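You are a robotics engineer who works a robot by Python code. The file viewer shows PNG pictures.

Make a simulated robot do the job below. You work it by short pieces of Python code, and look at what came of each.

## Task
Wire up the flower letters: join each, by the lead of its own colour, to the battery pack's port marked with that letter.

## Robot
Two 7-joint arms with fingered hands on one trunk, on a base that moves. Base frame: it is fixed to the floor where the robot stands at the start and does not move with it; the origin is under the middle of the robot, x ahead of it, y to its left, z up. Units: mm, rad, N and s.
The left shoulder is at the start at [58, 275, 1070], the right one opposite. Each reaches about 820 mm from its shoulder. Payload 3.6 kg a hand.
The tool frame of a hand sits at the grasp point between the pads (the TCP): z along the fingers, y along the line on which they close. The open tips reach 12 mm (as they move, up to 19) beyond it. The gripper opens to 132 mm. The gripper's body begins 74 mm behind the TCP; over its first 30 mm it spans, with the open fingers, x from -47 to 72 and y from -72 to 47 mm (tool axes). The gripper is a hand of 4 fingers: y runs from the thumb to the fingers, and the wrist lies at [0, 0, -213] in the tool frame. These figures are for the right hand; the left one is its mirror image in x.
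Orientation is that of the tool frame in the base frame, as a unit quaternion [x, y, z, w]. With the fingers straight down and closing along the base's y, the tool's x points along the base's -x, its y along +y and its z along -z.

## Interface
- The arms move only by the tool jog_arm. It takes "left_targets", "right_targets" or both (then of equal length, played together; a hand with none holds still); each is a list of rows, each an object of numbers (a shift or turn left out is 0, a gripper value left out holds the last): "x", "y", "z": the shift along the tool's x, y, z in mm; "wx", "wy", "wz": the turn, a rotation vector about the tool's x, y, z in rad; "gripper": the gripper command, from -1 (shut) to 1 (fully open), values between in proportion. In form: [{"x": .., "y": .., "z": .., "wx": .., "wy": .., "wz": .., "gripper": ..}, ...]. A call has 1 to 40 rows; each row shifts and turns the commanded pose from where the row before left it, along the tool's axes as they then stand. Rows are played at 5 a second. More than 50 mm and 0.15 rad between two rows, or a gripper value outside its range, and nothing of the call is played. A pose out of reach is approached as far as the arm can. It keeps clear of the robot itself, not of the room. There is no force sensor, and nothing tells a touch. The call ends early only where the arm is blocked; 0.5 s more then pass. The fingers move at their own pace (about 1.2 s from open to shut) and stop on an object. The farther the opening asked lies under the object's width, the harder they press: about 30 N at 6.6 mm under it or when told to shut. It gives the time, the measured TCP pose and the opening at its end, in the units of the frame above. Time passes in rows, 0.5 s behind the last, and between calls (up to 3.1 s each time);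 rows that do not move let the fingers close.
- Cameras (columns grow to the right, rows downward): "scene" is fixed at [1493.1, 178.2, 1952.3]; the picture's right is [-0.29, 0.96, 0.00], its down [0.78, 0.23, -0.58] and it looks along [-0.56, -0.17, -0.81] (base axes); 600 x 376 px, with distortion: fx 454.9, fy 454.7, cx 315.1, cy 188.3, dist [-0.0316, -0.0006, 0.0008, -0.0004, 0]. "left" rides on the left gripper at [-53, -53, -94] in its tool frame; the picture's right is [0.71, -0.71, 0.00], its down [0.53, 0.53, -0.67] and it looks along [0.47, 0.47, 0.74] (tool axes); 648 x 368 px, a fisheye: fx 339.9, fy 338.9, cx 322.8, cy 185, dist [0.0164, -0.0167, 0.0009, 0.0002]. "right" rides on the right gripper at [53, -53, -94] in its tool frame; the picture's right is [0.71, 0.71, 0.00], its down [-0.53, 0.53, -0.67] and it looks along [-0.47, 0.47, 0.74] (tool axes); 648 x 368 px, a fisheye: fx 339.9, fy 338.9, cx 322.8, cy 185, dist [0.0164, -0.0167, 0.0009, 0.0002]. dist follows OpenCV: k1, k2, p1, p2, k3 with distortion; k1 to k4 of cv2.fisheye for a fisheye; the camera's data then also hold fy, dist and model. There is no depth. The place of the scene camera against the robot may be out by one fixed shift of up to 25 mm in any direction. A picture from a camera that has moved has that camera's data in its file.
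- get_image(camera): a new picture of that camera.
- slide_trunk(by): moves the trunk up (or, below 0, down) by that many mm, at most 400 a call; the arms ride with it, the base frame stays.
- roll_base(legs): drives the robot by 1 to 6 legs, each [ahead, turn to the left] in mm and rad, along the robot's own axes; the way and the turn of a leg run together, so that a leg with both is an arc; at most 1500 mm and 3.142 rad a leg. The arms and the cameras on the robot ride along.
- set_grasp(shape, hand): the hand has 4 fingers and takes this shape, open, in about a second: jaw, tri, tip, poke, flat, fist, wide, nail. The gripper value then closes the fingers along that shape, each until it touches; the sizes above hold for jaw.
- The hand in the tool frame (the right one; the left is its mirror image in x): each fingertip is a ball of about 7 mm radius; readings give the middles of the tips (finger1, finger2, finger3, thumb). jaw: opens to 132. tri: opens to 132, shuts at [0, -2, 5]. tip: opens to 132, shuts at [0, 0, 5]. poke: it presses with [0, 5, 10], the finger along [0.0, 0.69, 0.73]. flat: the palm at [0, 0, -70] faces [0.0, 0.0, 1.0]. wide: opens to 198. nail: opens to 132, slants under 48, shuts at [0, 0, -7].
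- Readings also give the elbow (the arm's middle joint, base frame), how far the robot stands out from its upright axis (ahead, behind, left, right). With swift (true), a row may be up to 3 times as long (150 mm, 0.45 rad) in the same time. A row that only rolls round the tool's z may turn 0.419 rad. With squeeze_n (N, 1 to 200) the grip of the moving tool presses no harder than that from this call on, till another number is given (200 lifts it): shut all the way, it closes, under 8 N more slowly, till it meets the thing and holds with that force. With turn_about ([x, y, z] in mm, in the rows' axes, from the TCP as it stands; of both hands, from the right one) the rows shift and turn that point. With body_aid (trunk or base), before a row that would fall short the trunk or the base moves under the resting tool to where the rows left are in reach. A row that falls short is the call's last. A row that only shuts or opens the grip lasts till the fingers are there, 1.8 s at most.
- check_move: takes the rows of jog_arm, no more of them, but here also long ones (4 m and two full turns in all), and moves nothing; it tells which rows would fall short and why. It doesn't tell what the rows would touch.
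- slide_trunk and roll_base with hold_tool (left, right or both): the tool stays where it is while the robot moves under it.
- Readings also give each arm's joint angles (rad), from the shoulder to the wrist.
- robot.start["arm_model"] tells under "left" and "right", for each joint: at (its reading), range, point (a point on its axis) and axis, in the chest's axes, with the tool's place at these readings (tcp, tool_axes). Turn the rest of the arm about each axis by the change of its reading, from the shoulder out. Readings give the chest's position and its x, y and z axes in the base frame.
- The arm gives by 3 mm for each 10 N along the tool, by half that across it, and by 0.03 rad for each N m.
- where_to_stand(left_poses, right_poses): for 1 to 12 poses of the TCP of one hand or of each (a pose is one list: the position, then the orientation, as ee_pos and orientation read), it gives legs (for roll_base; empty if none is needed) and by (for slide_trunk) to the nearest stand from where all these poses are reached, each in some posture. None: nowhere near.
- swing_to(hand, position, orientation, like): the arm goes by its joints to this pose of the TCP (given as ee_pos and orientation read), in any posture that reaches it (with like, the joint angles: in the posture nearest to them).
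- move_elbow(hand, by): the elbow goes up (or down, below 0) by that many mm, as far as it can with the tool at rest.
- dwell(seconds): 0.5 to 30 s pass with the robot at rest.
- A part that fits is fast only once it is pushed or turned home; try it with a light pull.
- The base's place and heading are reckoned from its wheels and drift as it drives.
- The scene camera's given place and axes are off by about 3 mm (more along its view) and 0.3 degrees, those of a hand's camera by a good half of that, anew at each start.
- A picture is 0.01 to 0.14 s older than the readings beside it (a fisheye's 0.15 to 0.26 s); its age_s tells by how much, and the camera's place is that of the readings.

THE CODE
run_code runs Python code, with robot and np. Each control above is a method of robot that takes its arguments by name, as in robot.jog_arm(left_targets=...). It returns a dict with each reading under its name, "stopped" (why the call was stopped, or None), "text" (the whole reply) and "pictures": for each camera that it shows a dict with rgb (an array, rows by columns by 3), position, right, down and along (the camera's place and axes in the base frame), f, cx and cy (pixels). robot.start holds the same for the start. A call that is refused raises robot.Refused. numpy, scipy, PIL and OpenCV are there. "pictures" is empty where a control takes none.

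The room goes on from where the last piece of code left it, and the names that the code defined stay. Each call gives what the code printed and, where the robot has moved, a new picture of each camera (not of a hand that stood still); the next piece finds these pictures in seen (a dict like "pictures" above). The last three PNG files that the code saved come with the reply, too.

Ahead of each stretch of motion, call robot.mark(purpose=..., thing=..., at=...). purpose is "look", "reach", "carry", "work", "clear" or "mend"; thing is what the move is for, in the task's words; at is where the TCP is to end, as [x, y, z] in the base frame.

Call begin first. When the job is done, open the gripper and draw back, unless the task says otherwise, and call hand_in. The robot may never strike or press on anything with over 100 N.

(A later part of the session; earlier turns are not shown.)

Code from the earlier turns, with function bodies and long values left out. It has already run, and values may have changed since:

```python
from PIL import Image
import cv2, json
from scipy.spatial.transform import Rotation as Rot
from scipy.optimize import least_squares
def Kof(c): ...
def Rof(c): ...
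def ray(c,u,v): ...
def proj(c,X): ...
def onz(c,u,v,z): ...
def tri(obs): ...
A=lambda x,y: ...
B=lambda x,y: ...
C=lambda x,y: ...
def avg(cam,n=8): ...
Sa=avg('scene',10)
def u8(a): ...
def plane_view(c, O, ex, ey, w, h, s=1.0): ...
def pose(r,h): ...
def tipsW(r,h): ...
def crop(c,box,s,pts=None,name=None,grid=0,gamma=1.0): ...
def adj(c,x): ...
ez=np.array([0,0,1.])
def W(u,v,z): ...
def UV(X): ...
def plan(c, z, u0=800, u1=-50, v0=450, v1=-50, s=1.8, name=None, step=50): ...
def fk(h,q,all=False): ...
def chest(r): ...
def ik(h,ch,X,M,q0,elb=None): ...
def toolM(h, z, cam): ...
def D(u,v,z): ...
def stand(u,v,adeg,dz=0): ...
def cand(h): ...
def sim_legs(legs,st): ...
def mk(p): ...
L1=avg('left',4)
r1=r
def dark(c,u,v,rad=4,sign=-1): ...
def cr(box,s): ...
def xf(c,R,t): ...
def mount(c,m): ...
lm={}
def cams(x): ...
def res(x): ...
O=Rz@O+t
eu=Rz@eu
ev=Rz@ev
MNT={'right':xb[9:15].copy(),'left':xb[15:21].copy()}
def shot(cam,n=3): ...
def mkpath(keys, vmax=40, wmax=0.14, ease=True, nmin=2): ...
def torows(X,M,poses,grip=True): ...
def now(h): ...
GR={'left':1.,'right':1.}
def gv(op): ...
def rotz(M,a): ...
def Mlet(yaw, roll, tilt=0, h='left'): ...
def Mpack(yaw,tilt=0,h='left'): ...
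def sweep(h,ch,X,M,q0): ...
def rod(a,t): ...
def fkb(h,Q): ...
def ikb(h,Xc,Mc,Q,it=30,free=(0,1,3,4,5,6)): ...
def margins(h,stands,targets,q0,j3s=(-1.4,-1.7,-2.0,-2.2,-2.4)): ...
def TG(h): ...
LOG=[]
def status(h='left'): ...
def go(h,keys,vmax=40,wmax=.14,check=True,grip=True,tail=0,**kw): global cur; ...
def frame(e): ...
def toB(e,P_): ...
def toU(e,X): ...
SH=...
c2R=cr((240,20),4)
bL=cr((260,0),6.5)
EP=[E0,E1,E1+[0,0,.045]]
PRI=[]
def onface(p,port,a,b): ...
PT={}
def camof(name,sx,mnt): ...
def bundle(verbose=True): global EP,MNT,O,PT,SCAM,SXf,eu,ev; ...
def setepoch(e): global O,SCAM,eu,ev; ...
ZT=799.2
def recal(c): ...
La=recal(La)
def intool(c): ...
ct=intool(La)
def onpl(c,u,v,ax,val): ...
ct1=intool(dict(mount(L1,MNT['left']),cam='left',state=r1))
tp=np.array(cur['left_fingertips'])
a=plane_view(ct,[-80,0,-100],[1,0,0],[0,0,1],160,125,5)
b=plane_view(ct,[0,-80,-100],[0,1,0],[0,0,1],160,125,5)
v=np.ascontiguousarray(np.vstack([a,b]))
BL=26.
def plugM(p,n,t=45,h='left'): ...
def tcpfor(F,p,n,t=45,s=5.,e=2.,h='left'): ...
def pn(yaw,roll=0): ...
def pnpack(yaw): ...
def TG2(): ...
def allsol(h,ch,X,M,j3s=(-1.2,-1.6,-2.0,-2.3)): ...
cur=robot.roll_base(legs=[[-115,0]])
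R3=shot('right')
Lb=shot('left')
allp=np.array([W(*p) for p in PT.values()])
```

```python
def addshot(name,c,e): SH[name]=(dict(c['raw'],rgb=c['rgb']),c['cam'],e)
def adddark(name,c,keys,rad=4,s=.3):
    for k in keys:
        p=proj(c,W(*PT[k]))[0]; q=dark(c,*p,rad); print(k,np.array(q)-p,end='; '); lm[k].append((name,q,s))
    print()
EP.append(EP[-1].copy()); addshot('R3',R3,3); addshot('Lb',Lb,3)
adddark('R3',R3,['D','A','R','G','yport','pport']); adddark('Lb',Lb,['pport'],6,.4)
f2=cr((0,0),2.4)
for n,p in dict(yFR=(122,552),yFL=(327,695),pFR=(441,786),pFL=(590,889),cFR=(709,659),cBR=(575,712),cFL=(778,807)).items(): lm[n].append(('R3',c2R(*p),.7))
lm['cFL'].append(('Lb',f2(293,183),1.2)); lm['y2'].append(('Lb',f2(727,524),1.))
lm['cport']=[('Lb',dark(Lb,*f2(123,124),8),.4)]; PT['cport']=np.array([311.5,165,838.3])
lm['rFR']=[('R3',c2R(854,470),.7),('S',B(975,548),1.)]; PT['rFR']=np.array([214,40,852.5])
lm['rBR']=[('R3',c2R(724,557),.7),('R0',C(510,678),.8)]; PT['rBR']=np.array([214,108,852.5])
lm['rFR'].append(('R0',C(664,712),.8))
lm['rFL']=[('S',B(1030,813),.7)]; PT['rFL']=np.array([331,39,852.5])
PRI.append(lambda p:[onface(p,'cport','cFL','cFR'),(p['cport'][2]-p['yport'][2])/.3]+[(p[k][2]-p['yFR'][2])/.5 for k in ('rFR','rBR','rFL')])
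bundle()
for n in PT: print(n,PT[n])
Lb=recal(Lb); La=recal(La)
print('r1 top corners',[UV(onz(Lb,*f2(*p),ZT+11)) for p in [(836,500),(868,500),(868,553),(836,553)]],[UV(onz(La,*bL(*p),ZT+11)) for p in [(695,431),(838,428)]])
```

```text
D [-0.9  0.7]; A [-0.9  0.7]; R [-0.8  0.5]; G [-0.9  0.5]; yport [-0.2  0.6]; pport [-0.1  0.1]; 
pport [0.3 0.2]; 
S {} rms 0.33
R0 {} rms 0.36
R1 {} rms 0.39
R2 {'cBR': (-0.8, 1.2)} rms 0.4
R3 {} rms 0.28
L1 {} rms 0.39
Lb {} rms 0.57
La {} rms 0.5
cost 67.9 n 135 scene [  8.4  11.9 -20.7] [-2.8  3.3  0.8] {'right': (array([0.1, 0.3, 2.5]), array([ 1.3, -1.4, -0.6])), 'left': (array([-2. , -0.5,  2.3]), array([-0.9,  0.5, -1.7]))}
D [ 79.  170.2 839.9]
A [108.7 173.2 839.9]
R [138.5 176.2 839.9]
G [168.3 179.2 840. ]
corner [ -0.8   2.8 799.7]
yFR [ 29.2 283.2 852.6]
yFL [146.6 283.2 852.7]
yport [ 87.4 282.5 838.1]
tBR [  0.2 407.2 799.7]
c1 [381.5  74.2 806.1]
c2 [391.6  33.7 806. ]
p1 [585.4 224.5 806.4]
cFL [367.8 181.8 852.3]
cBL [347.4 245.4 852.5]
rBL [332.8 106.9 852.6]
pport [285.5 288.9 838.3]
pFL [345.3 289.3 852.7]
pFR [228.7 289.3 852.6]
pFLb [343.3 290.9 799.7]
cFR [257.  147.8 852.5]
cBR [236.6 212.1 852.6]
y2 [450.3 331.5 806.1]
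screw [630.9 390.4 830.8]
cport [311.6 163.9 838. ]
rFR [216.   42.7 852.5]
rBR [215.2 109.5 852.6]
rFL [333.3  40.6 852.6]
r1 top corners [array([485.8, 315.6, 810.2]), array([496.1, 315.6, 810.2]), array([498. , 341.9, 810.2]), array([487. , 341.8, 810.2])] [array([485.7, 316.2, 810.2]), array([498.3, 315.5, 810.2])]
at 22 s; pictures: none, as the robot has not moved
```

```python
ZT=799.7
def spinkeys(M0,M1,sign,n=3):
    # split the way from M0 to M1 into a swing of the finger axis and a roll about it (sign picks the roll's sense; 0: the short way)
    ax=np.cross(M0[:,2],M1[:,2]); an=np.arctan2(np.linalg.norm(ax),M0[:,2]@M1[:,2]); ax=ax/max(np.linalg.norm(ax),1e-9)
    Rr=(Rot.from_rotvec(ax*an).as_matrix()@M0).T@M1; ro=np.arctan2(Rr[1,0],Rr[0,0])
    if sign and ro*sign<0: ro+=2*np.pi*sign
    return lambda k,ks=None:Rot.from_rotvec(ax*an*(k if ks is None else ks)).as_matrix()@M0@Rot.from_euler('z',ro*k).as_matrix()
Fp=W(492.8,341.8,ZT+5.5); Xg,Mg=tcpfor(Fp,*pn(3)); print(UV(Xg))
X0_,M0_=now('left'); sk=spinkeys(M0_,Mg,+1); Xp=Xg-20*Mg[:,2]+25*ez
keys=[(X0_+(Xp-X0_)*k,sk(k),gv(45-5*k)) for k in (1/3,2/3,1)]
print([UV(O+k[1]@np.array([-53,-53,0])).round() for k in keys])
robot.mark(purpose='reach',thing='the red lead\'s first plug',at=list(Xg))
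go('left',keys)
Lc=shot('left'); R4=shot('right'); crop(Lc,(0,0,648,368),2.4,proj(Lc,[Fp,W(*PT['y2']),W(*PT['pport'])]),'a.png',50)
def basecheck(c,keys=('D','A','R','G','yport','pport'),rad=4):
    for k in keys:
        p=proj(c,W(*PT[k]))[0]; print(k,np.round(np.array(dark(c,*p,rad))-p,2),end='; ')
    print()
basecheck(R4)
```

```text
[492.  326.5 819.9]
[array([ 65., -37.,  -9.]), array([66., 30., 19.]), array([ 3., 53., 53.])]
t 27.3 stopped None []
left UV [491.3 312.3 858. ] gap 39.7 q [1.47, 0.925, -1.902, 1.216, -2.187, 0.469, 0.518] elbow [ 576.  -72. 1160.] chest z 1138.3
tips [[-27.3, 0.5, 4.8], [0.1, 26.4, 4.2], [27.2, -0.3, 5.1], [-0.2, -25.9, 5.1]]
rows 25 err UV [ 0.  -0.  -1.1] rot mrad [-2.1  0.8 -0.4]
D [0.2 0.1]; A [0.1 0.2]; R [0.1 0.1]; G [-0.   0.1]; yport [0.2 0.1]; pport [0.3 0.1];
at 27 s; pictures: scene, left, a.png
```

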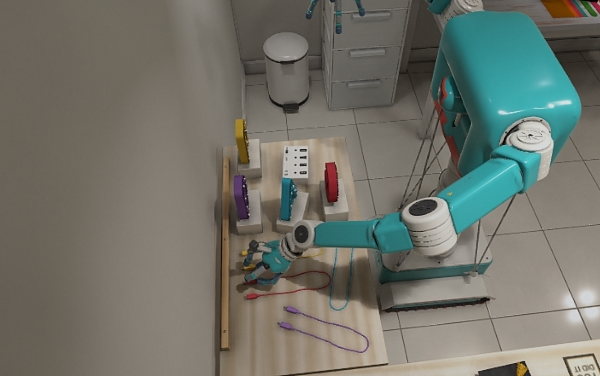

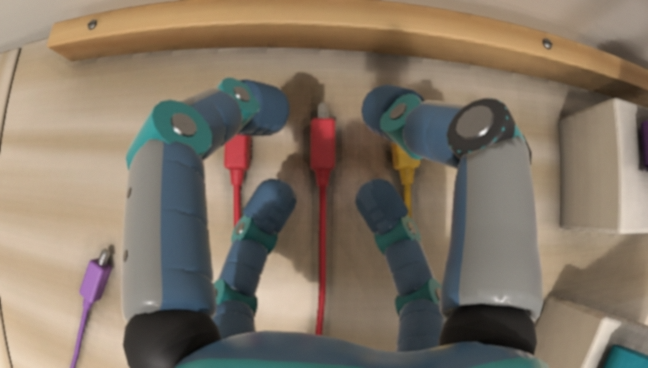

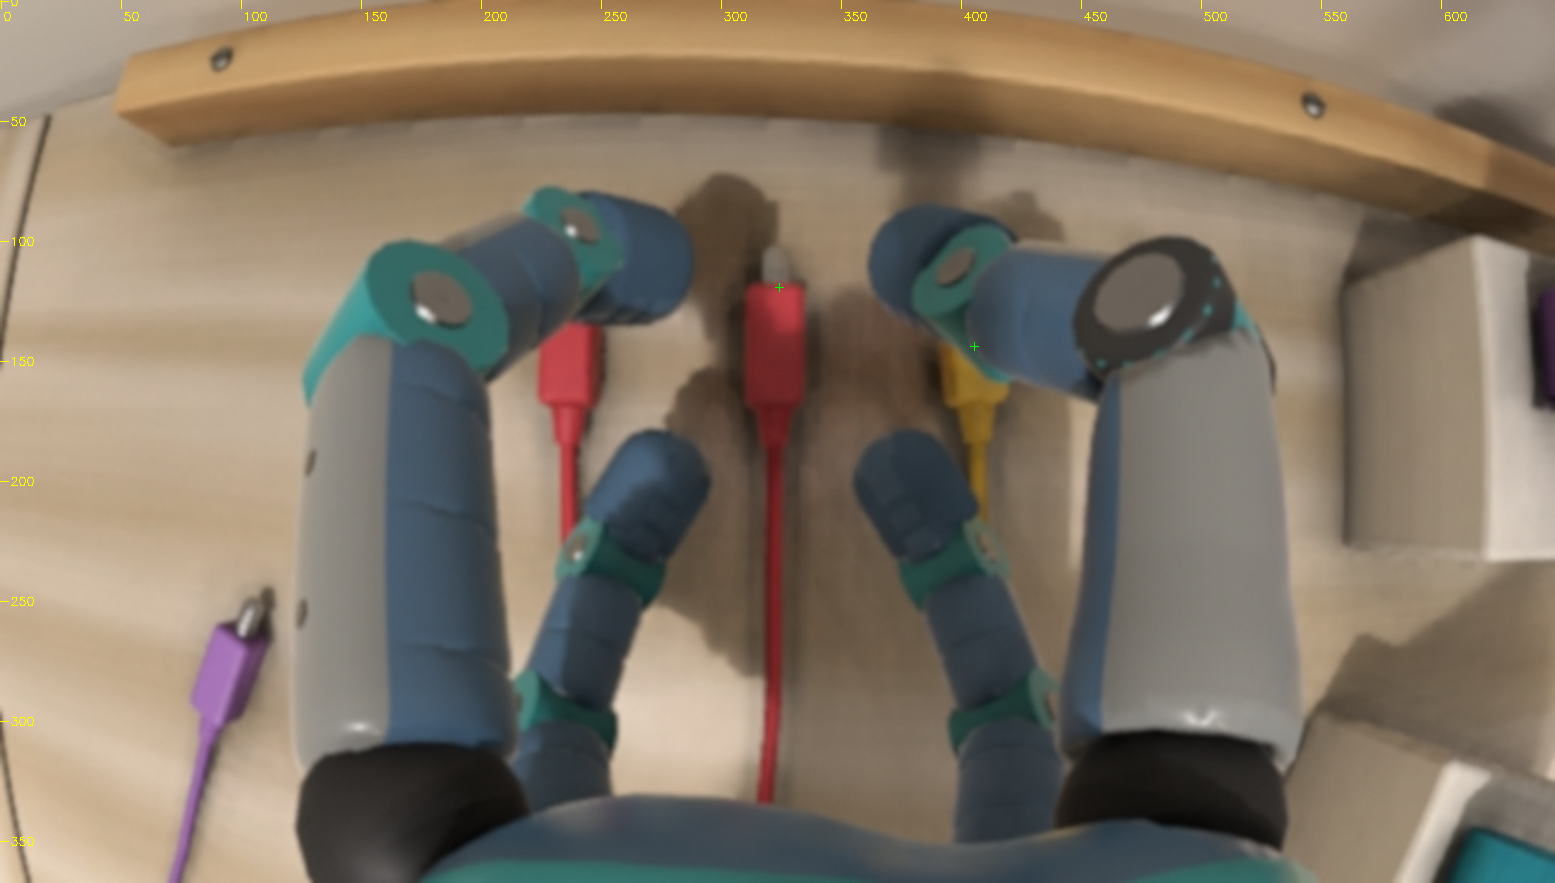

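```python
from scipy.ndimage import map_coordinates
from scipy.spatial import ConvexHull
def samp(img,uv):
    uv=np.asarray(uv); 
    if img.ndim==2: return map_coordinates(img,[uv[...,1],uv[...,0]],order=1,mode='nearest')
    return np.stack([samp(img[...,k],uv) for k in range(3)],-1)
def boxpts(F,p,n,L,w,h):
    l=np.cross(n,p); return np.array([F-a*L*p+b*w/2*l+c*h/2*n for a in (0,1) for b in (-1,1) for c in (-1,1)])
def sil_edges(c,F,p,n,L,w,h):
    V=boxpts(F,p,n,L,w,h); uv=proj(c,V); hv=ConvexHull(uv).vertices; return [(hv[i],hv[(i+1)%len(hv)]) for i in range(len(hv))]
def edge_meas(c,F,p,n,L,w,h,rng=4,col=None):
    V=boxpts(F,p,n,L,w,h); img=c['rgb'].astype(float); out=[]; cen=proj(c,V.mean(0))[0]
    if col is None: col=samp(img,proj(c,F-5*p+h/2*n))[0]
    cn=col/np.linalg.norm(col)
    for i,j in sil_edges(c,F,p,n,L,w,h):
        a,b=proj(c,V[[i,j]]); ln=np.linalg.norm(b-a)
        if ln<7: continue
        lat=abs(i-j)==2; rear=i>=4 and j>=4
        ks=np.linspace(.15,.85,max(3,int(ln/3))) if not lat else ([.12,.18,.82,.88] if rear else [.13,.2,.8,.87])
        if rear and not lat: continue
        for k in ks:
            q=proj(c,V[i]+(V[j]-V[i])*k)[0]; nn=np.array([(b-a)[1],-(b-a)[0]])/ln
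            if nn@(q-cen)<0: nn=-nn
            ts=np.arange(-rng-1.5,rng+1.51,.25); pr=samp(img,q+ts[:,None]*nn)
            ci=pr[:3].mean(0); co=pr[-3:].mean(0); ni=ci/np.linalg.norm(ci); no=co/np.linalg.norm(co)
            if ni@cn<.985 or no@cn>.975 or (co[2]>co[0]*1.1): continue
            d=cn-no*(cn@no); s=pr@d; g=-np.gradient(s); m=np.argmax(g); sel=(np.abs(ts-ts[m])<=2.5); gw=np.clip(g[sel]-.2*g[m],0,None)
            out.append((i,j,k,q+nn*(gw@ts[sel]/gw.sum()),nn))
    return out
def fitplug(views,x0,dims=None,free_z=False,show=None,verbose=True):
    # x: u,v of the front face, yaw(deg), z of the axis ; dims L,w,h
    x=np.array(x0,float); d0=np.array(DIM if dims is None else dims,float)
    def un(y): 
        p,n=pn(y[2]); d=y[4:7] if dims is not None else d0; return W(y[0],y[1],y[3]),p,n,*d
    y=np.r_[x,d0] if dims is not None else x
    for it in range(4):
        ms=[(c,edge_meas(c,*un(y),rng=4 if it<2 else 2.5)) for c in views]
        def res(y):
            V=boxpts(*un(y)); o=[]
            for c,m in ms:
                if m: o+=list(np.sum((proj(c,np.array([V[i]+(V[j]-V[i])*k for i,j,k,_,_ in m]))-np.array([e[3] for e in m]))*np.array([e[4] for e in m]),1)/.3)
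            o.append((y[3]-x[3])/(3 if free_z else .05))
            if dims is not None: o+=list((y[4:7]-d0)/2)
            return np.array(o)
        f=least_squares(res,y,loss='soft_l1'); y=f.x
    if verbose: print('fit',np.round(y,2),'rms px',round(.3*np.sqrt((f.fun**2).mean()),2),[len(m) for c,m in ms])
    if show:
        ims=[]
        for c,m in ms:
            V=boxpts(*un(y)); uv=proj(c,V); cx,cy=uv.mean(0).astype(int); box=(cx-40,cy-50,cx+40,cy+50)
            v=crop(c,box,7,np.array([e[3] for e in m]) if m else None); T_=lambda q:tuple(int(z) for z in (q+.5-box[:2])*7)
            for i in range(8):
                for b in (1,2,4):
                    if not i&b: cv2.line(v,T_(uv[i]),T_(uv[i|b]),(255,255,255),1)
            ims.append(v)
        Image.fromarray(np.hstack(ims)).save(show)
    return y
DIM=[26,11.5,11]
y=fitplug([Lc,Lb],[492.8,341.8,3,ZT+5.5],dims=DIM,free_z=True,show='a.png')
print([UV(onz(Lc,*f2(*p),y[3])) for p in [(762,265),(790,265),(776,245)]])
crop(Lc,(60,230,140,330),9,None,'b.png',10); crop(Lc,(285,85,365,200),9,None,'c.png',10)
```

```text
fit [493.7 341.2   2.7 805.3  24.9  11.9   9.9] rms px 0.48 [37, 18]
[array([496.8, 346.5, 805.3]), array([490.8, 346.8, 805.3]), array([494.1, 351.2, 805.3])]
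at 27 s; pictures: a.png, b.png, c.png
```

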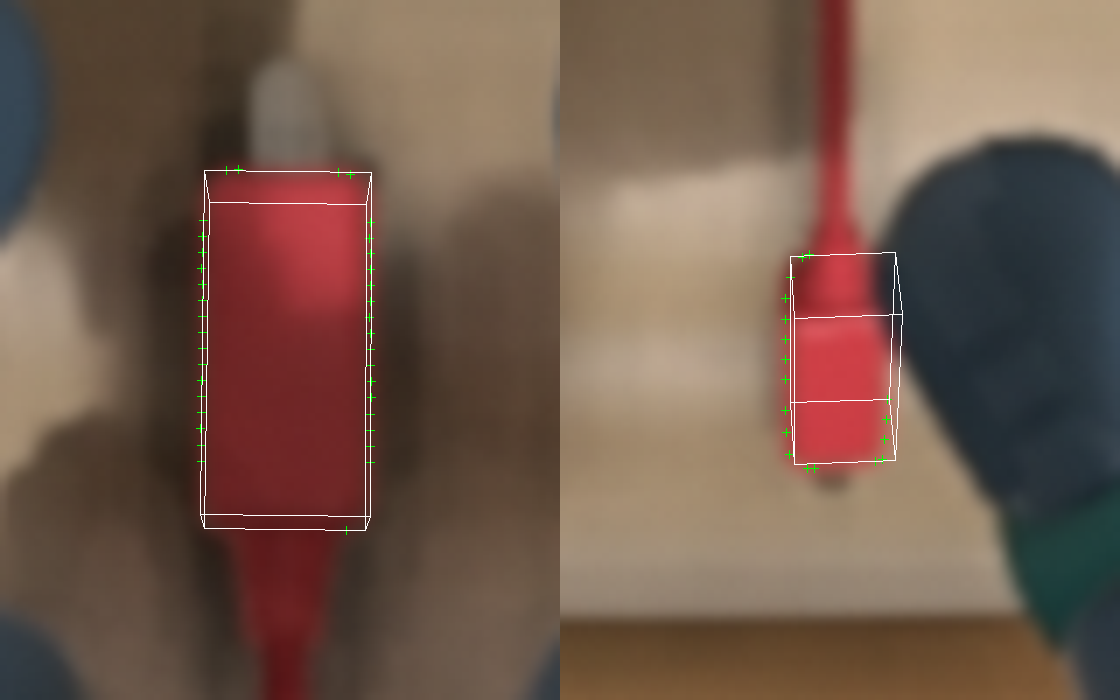

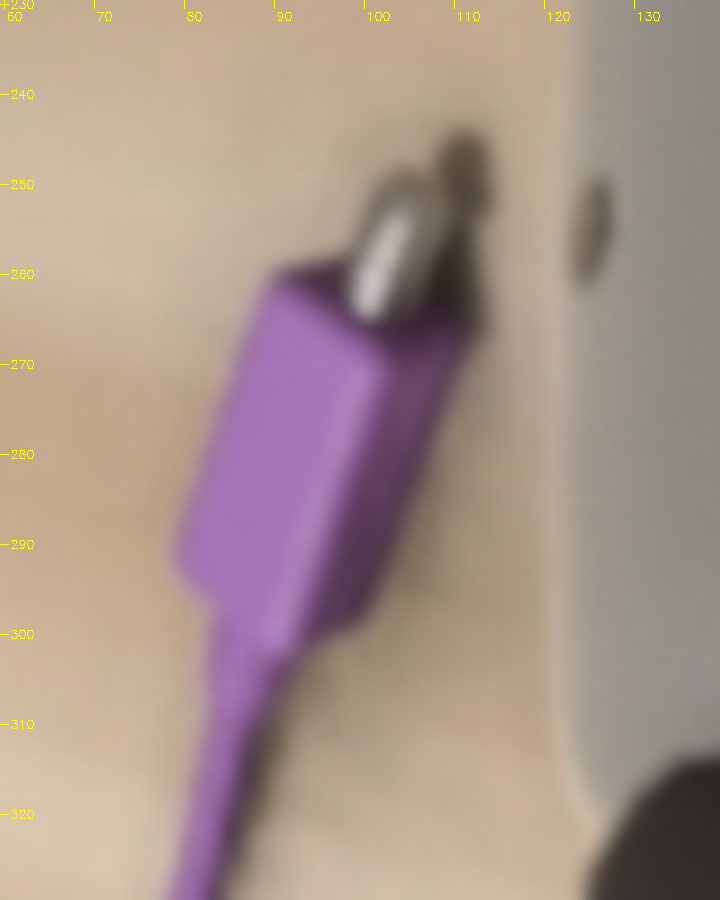

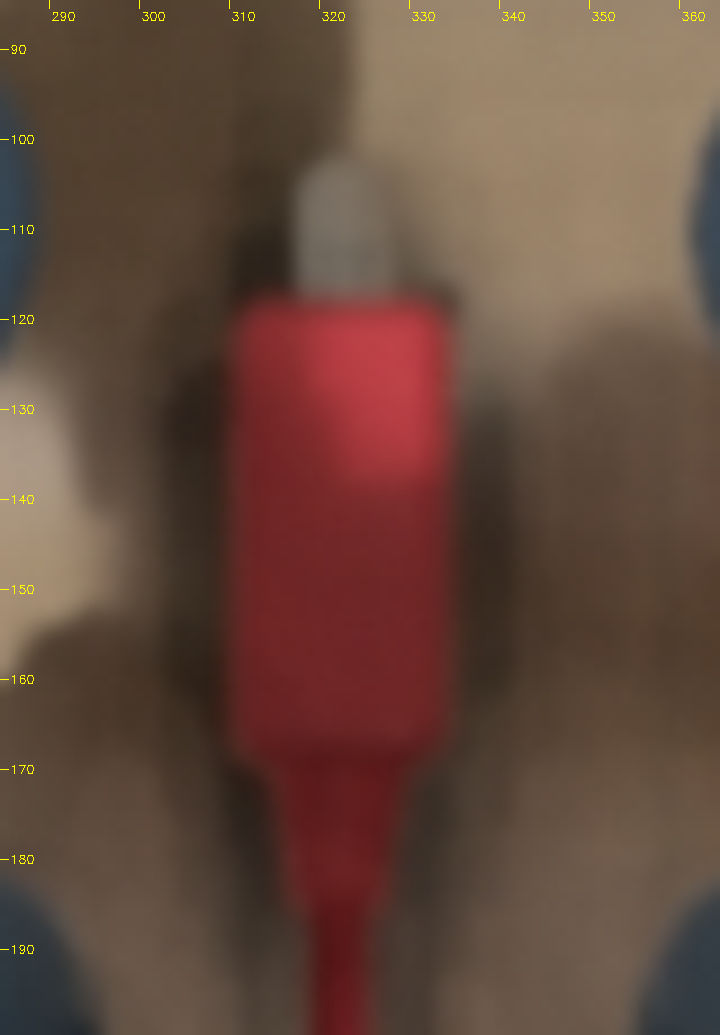

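```python
addshot('Lc',Lc,3); Lc0=Lc
lm['screw'].append(('Lc',f2(221,59),.7))
lm['screw2']=[('Lc',f2(1313,104),.7),('S',dark(Sa,*A(126,695),3),.5),('Lb',f2(72,620),.8)]
lm['pFL'].append(('Lc',f2(1487,558),1.)); lm['pFLb'].append(('Lc',f2(1345,545),1.)); lm['cBL'].append(('Lc',f2(1452,762),1.))
lm['r1f']=[('Lc',(322.5,118.),.5),('Lb',f2(852,553),.6)]
lm['r1r']=[('Lc',(322.1,167.3),.5),('Lb',f2(852,503),.6),('La',bL(768,430),.7)]
PRI.append(lambda p:[(p['screw'][2]-p['screw2'][2])/.3,(p['r1f'][2]-p['r1r'][2])/.2,(p['r1f'][2]-p['corner'][2]-11)/.7])
bundle(); print({k:PT[k] for k in ('corner','r1f','r1r','pport','G')})
Lc=recal(Lc); ZT=PT['corner'][2]; DIM=[25.5,11.8,11]; BL=25.5
y=fitplug([Lc],[493.7,341.2,2.7,ZT+5.5])
Fp=W(y[0],y[1],y[3]); Xg,Mg=tcpfor(Fp,*pn(y[2]),s=5,e=2.); print(UV(Xg))
go('left',[(Xg+10*ez-2*Mg[:,2],Mg,gv(31)),(Xg,Mg,gv(30))],vmax=14)
Ld=shot('left'); crop(Ld,(200,50,450,280),4.5,None,'a.png',20); print(UV(tipsW(cur,'left')))
```

```text
S {'screw': (-0.9, 3.3), 'screw2': (2.0, -0.7)} rms 0.71
R0 {} rms 0.36
R1 {'pFR': (1.1, -0.3)} rms 0.48
R2 {'cBR': (-0.8, 1.3)} rms 0.44
R3 {} rms 0.29
L1 {} rms 0.46
Lb {'screw2': (186.0, 17.0)} rms 49.92
Lc {} rms 0.49
La {'screw': (-0.9, -2.2)} rms 0.87
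cost 597.2 n 153 scene [  9.9  12.4 -20.5] [-3.2  4.1  0.7] {'right': (array([0.3, 0.7, 1.9]), array([ 0. , -2. ,  0.8])), 'left': (array([-1.3,  0. ,  2.5]), array([-1.7,  0.6, -6.8]))}
{'corner': array([ -0.4,   2.8, 801.3]), 'r1f': array([493.5, 338.6, 812.5]), 'r1r': array([492.2, 314.1, 812.5]), 'pport': array([286.2, 289.4, 839.3]), 'G': array([168.8, 179.3, 840.9])}
fit [493.5 338.8   3.4 806.8] rms px 0.45 [40]
[492.6 323.9 821.5]
t 29.0 stopped None []
left UV [493.  323.1 823.9] gap 30.7 q [1.396, 0.826, -1.897, 1.052, -2.154, 0.414, 0.475] elbow [ 555.  -62. 1128.] chest z 1138.3
tips [[-21.9, -0.2, 5.0], [-0.1, 22.7, 4.8], [22.1, 0.3, 5.3], [-0.5, -21.9, 4.9]]
rows 5 err UV [ 0.3 -0.8  2.4] rot mrad [2.1 2.1 6.5]
[[509.2 336.7 831.4]
 [508.5 314.1 809.2]
 [477.1 316.7 809. ]
 [478.8 338.8 831.6]]
at 29 s; pictures: scene, left, a.png
```

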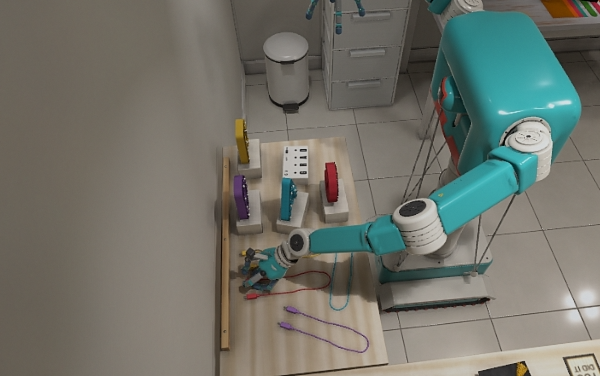

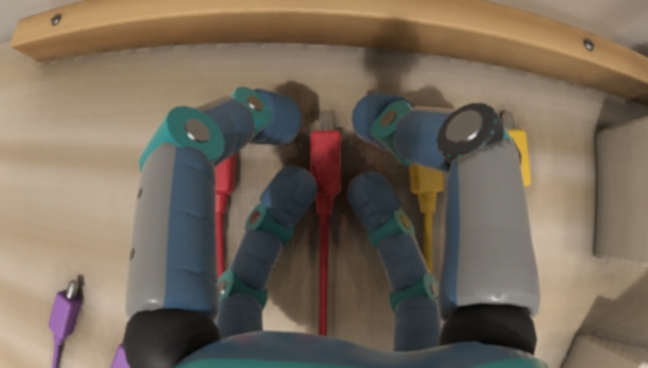

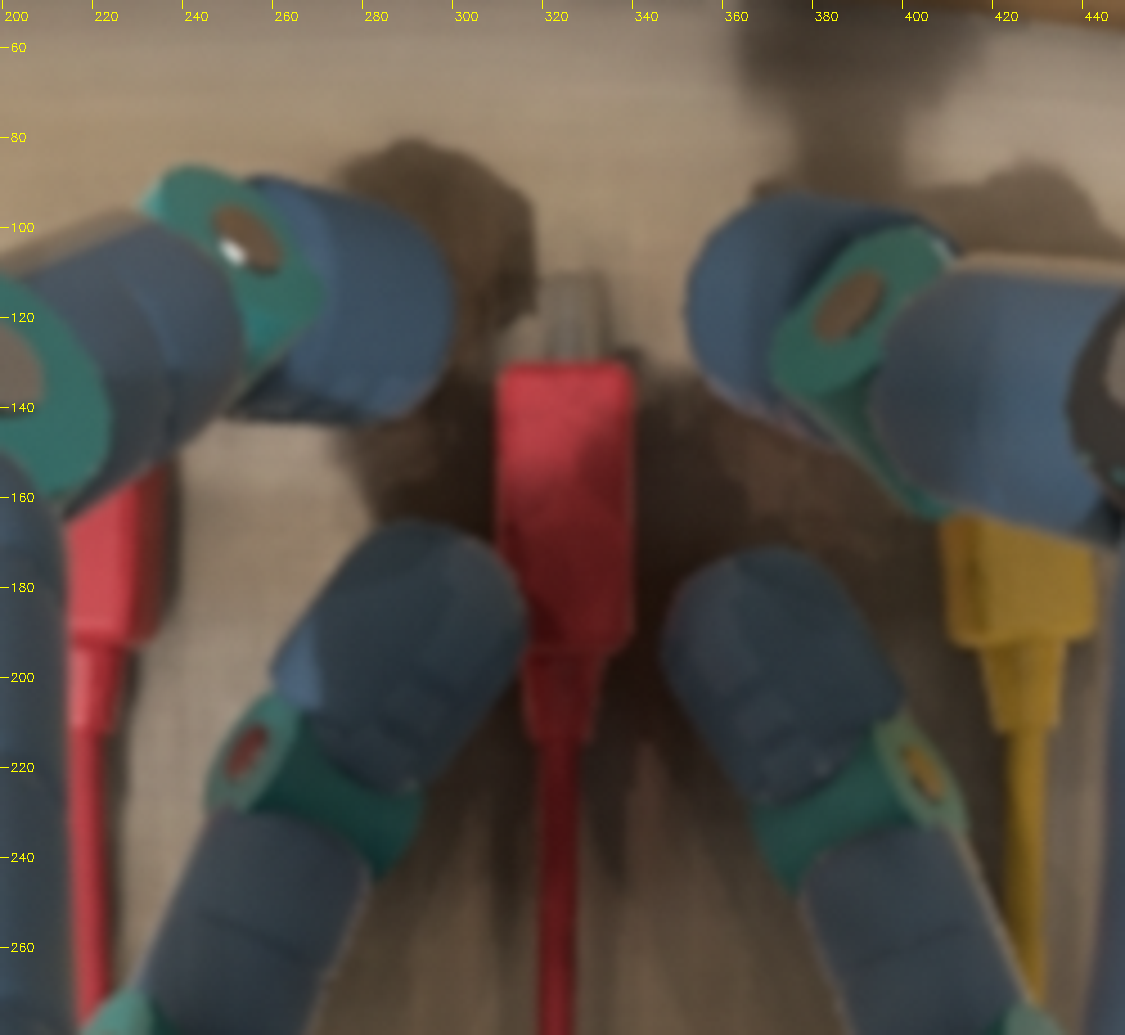

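```python
lm['screw2']=lm['screw2'][:2]; PT.pop('screw2')
bundle(); print({k:PT[k] for k in ('corner','r1f','r1r','pport','G','screw','screw2')})
ZT=PT['corner'][2]
Lc=recal(Lc); Ld=recal(Ld)
print(Ld['raw']['position'],Ld['raw']['age_s'], pose(cur,'left')[0]+pose(cur,'left')[1].apply([-53,-53,-94]))
print(Lc['raw']['position'], pose(Lc['state'],'left')[0]+pose(Lc['state'],'left')[1].apply([-53,-53,-94]))
y=fitplug([Lc],[493.7,341.2,2.7,ZT+5.5]); y2=fitplug([Ld],[493.7,341.2,2.7,ZT+5.5])
def circles(c,P_,r):
    out=[]
    for X in P_:
        d=X-c['position']; d/=np.linalg.norm(d); a=np.cross(d,[.3,.1,1]); a/=np.linalg.norm(a); b=np.cross(d,a)
        out+= [X+r*(np.cos(t)*a+np.sin(t)*b) for t in np.linspace(0,2*np.pi,20,endpoint=False)]
    return proj(c,np.array(out))
a=crop(Lc,(230,60,420,250),4,circles(Lc,tipsW(Lc['state'],'left'),7.3),None,20); b=crop(Ld,(230,60,420,250),4,circles(Ld,tipsW(cur,'left'),7.3),None,20)
Image.fromarray(np.hstack([a,b])).save('a.png')
S4=shot('scene'); crop(S4,(230,225,320,305),11,proj(S4,tipsW(cur,'left')),'b.png',10,.7)
R4=shot('right'); crop(R4,(360,210,470,300),9,proj(R4,tipsW(cur,'left')),'c.png',10,.7)
```

```text
S {'screw2': (2.7, -0.1)} rms 0.55
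R0 {} rms 0.35
R1 {} rms 0.41
R2 {'cBR': (-0.7, 1.2)} rms 0.39
R3 {} rms 0.29
L1 {} rms 0.47
Lb {'cFL': (-1.8, 0.1)} rms 0.62
Lc {} rms 0.43
La {} rms 0.56
cost 82.5 n 151 scene [  8.6  11.8 -22.3] [-3.2  4.4  0.6] {'right': (array([0.3, 0.4, 2.3]), array([ 1.1, -1.8,  0.5])), 'left': (array([-1.5, -0.2,  2. ]), array([-0.5,  0.3, -3.7]))}
{'corner': array([ -0.9,   2.9, 800.4]), 'r1f': array([493.4, 340.1, 811.4]), 'r1r': array([492.2, 315.3, 811.4]), 'pport': array([285.3, 289.3, 838.7]), 'G': array([168. , 179.3, 840.5]), 'screw': array([630.6, 390.9, 830.5]), 'screw2': array([370.9, 393.1, 830.5])}
[1044.6 -127.3  943.6] 0.22 [1045.9 -126.   943.4]
[1038.9 -114.8  978.4] [1040.  -114.9  977.4]
fit [493.5 340.2   3.2 805.9] rms px 0.37 [38]
fit [492.8 339.3   3.2 805.9] rms px 0.45 [34]
at 29 s; pictures: a.png, b.png, c.png
```

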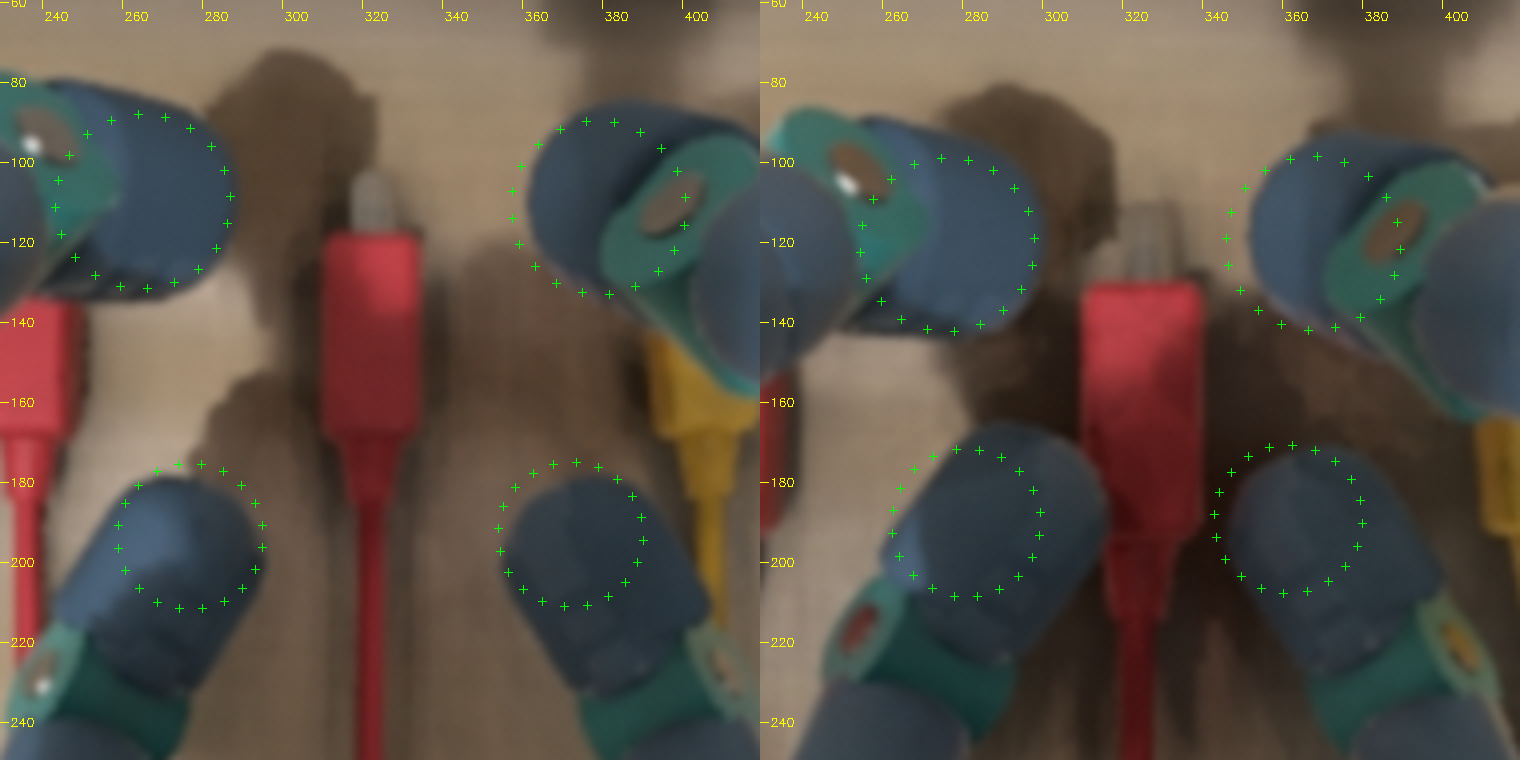

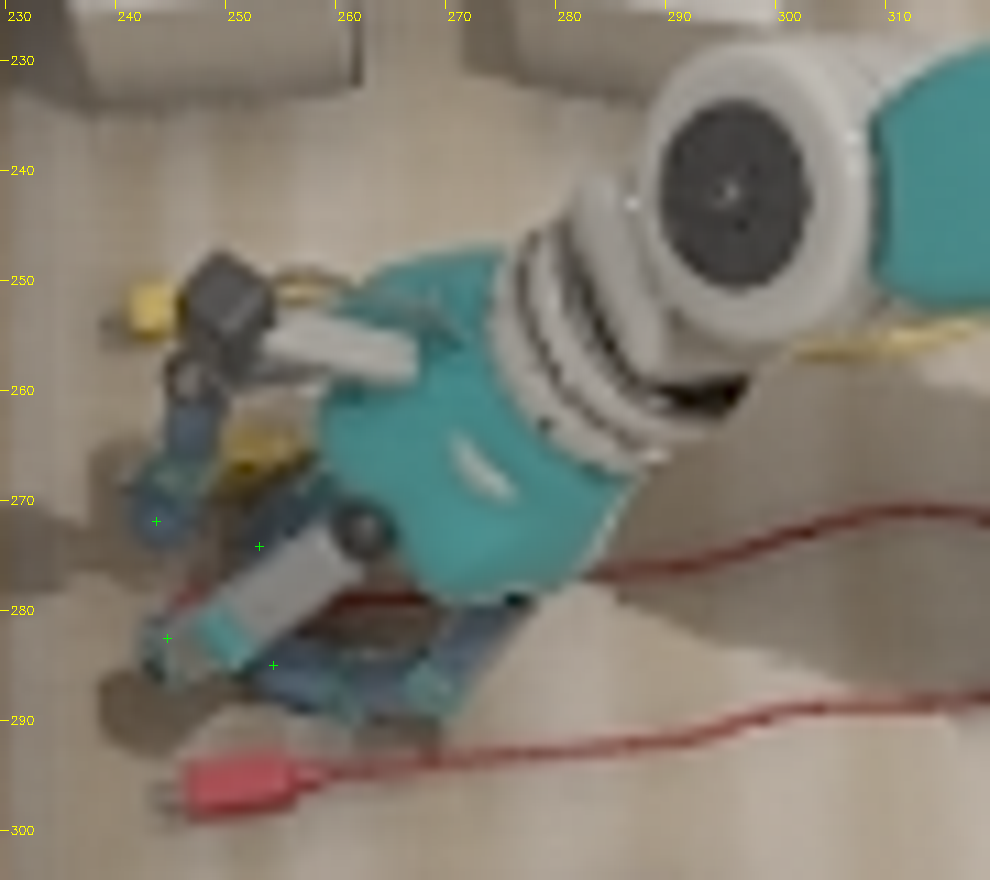

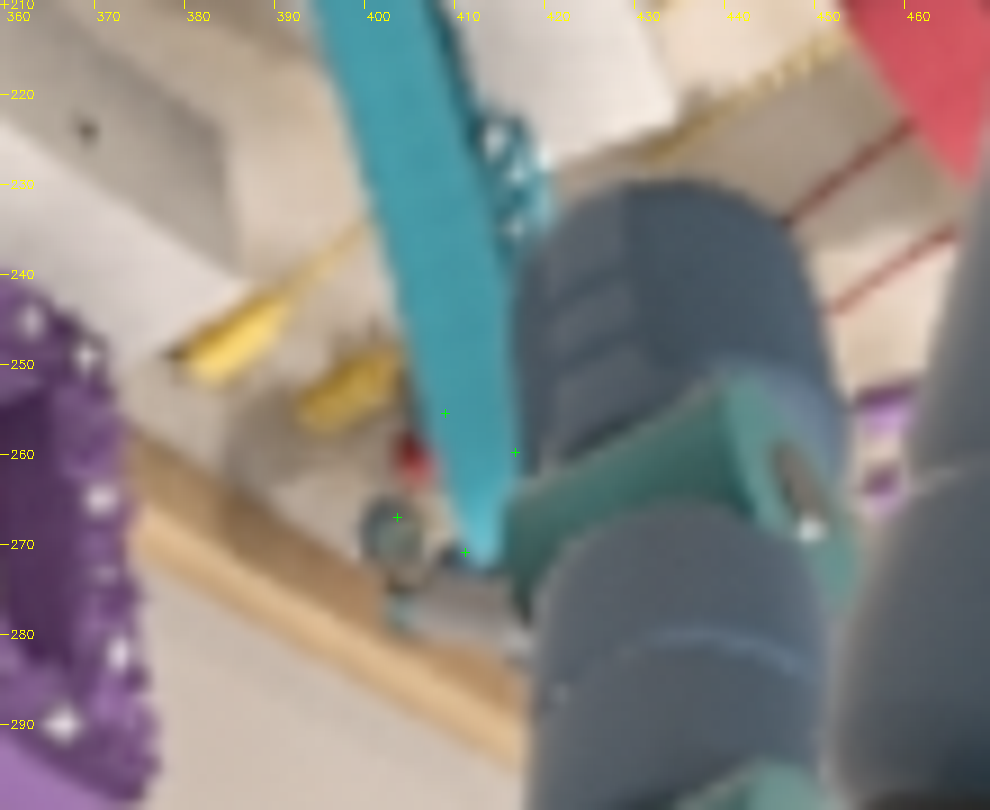

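```python
cur=robot.dwell(seconds=0.5); status(); print(UV(tipsW(cur,'left')))
Le=shot('left'); crop(Le,(230,60,420,330),4.5,circles(Le,tipsW(cur,'left'),7.3),'a.png',20,.6)
y2=fitplug([Le],[493.7,341.2,2.7,ZT+5.5])
```

```text
t 29.5 stopped None []
left UV [493.4 323.6 823.5] gap 30.7 q [1.396, 0.824, -1.897, 1.049, -2.149, 0.414, 0.471] elbow [ 555.  -62. 1129.] chest z 1138.3
tips [[-21.9, -0.2, 5.0], [-0.1, 22.7, 4.8], [22.1, 0.3, 5.3], [-0.5, -21.9, 4.9]]
[[509.7 337.2 831. ]
 [509.  314.6 808.8]
 [477.5 317.1 808.6]
 [479.3 339.2 831.2]]
fit [494.8 340.8   2.  805.9] rms px 0.26 [28]
at 30 s; pictures: scene, a.png
```

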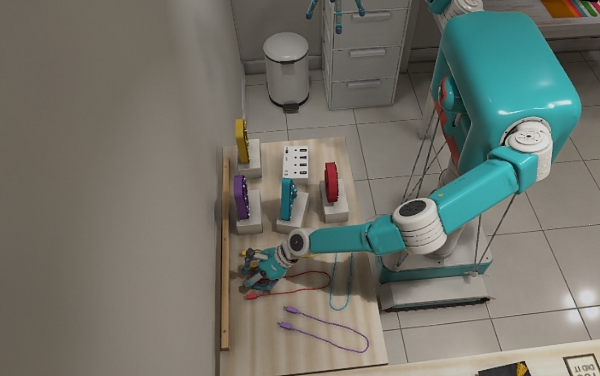

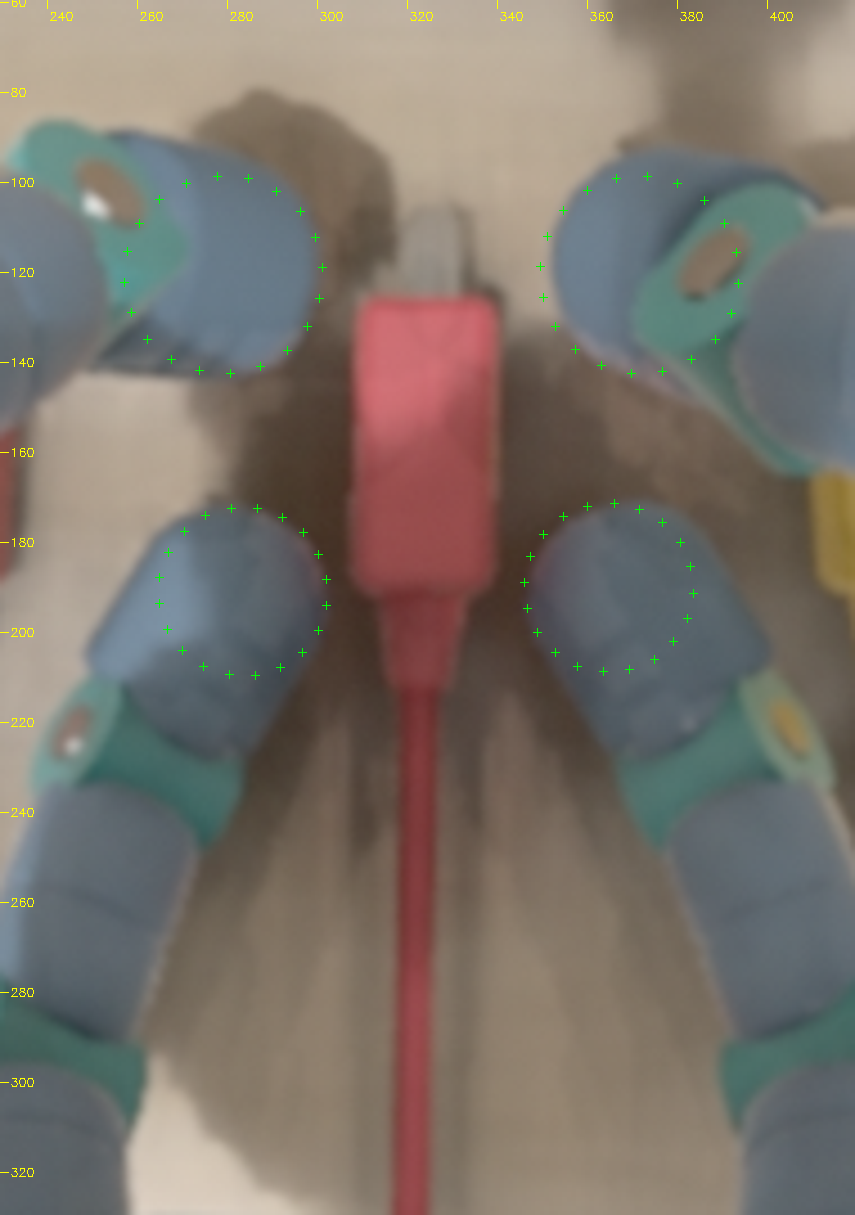

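```python
def nudge(h,dW,dR=None,n=1,grip=None,idle=2,pre=0,quiet=False,**kw):
    # small move given in base axes (dR: rotation vector about the TCP), then optionally a new grip
    global cur
    X,M=now(h); dW=np.array(dW,float); dR=np.zeros(3) if dR is None else np.array(dR,float)
    rows=torows(X,M,[(X+dW*k/n,Rot.from_rotvec(dR*k/n).as_matrix()@M,0) for k in range(1,n+1)],False) if n else []
    rows+=[dict(x=0.)]*pre
    if grip is not None: rows.append(dict(gripper=float(grip))); GR[h]=grip
    rows+=[dict(x=0.)]*idle
    cur=robot.jog_arm(**{h+'_targets':rows},**kw); LOG.append({k:v for k,v in cur.items() if k!='pictures'})
    if not quiet: status(h)
    X2,M2=now(h); print('moved UV',UV(O+X2-X),'asked',UV(O+dW),'rot mrad',1e3*Rot.from_matrix(M2@M.T).as_rotvec())
def Dv(u,v,z): return u*eu+v*ev+z*ez
nudge('left',Dv(.5,2.5,-2.5),pre=1,grip=-1,idle=2,squeeze_n=15)
print(UV(tipsW(cur,'left')))
Lf=shot('left'); crop(Lf,(230,60,420,330),4.5,circles(Lf,tipsW(cur,'left'),7.3),'a.png',20,.6)
```

```text
t 32.4 stopped None []
left UV [492.8 327.2 820.3] gap 3.1 q [1.391, 0.812, -1.899, 1.023, -2.129, 0.401, 0.452] elbow [ 554.  -61. 1127.] chest z 1138.3
tips [[-6.9, 0.0, 5.9], [0.6, 15.2, 4.3], [12.5, -0.3, 3.8], [-0.4, -3.0, 5.3]]
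moved UV [-0.6  3.6 -3.2] asked [ 0.5  2.5 -2.5] rot mrad [-4.1 -2.3 -2.4]
[[498.1 334.5 819.6]
 [502.8 321.7 809.4]
 [483.5 324.4 811.5]
 [491.3 332.8 818.3]]
at 32 s; pictures: scene, left, a.png
```

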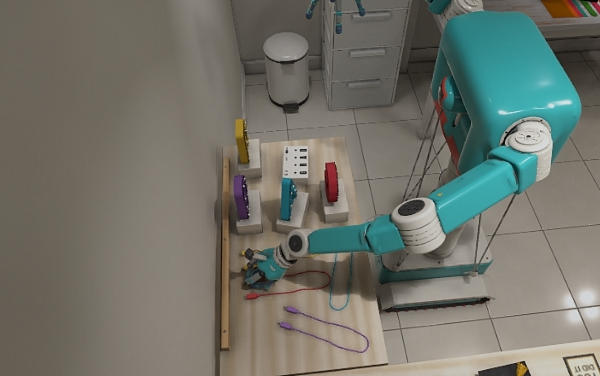

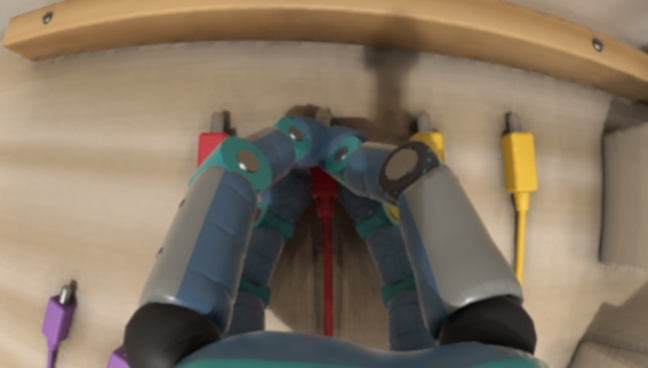

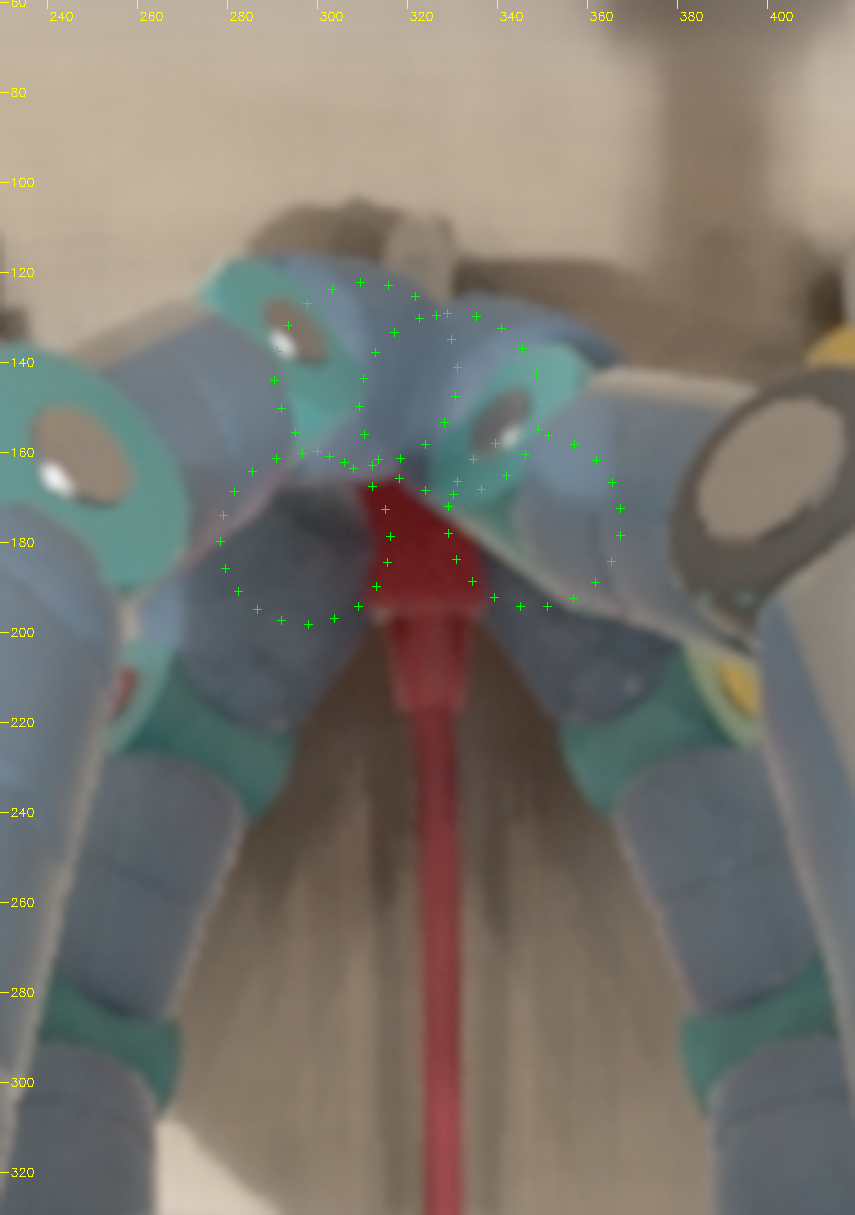

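```python
robot.mark(purpose='carry',thing='the red lead\'s first plug, to the red G',at=list(W(274,25,853)))
nudge('left',Dv(0,-3,20),n=4,idle=2)
Lg=shot('left'); 
a=crop(Lf,(260,80,390,260),5.5,None,None,20,.6); b=crop(Lg,(260,80,390,260),5.5,None,None,20,.6)
Image.fromarray(np.hstack([a,b])).save('a.png')
S4=shot('scene'); crop(S4,(230,235,320,305),11,None,'b.png',10,.7)
```

```text
t 34.8 stopped None []
left UV [492.3 324.7 840.3] gap 3.6 q [1.428, 0.857, -1.892, 1.094, -2.126, 0.438, 0.45] elbow [ 563.  -63. 1141.] chest z 1138.3
tips [[-6.9, 0.0, 5.9], [0.6, 15.2, 4.3], [12.5, -0.3, 3.8], [-0.5, -2.1, 4.7]]
moved UV [-0.5 -2.5 20. ] asked [-0. -3. 20.] rot mrad [4.6 1.6 0.6]
at 35 s; pictures: scene, left, a.png, b.png
```

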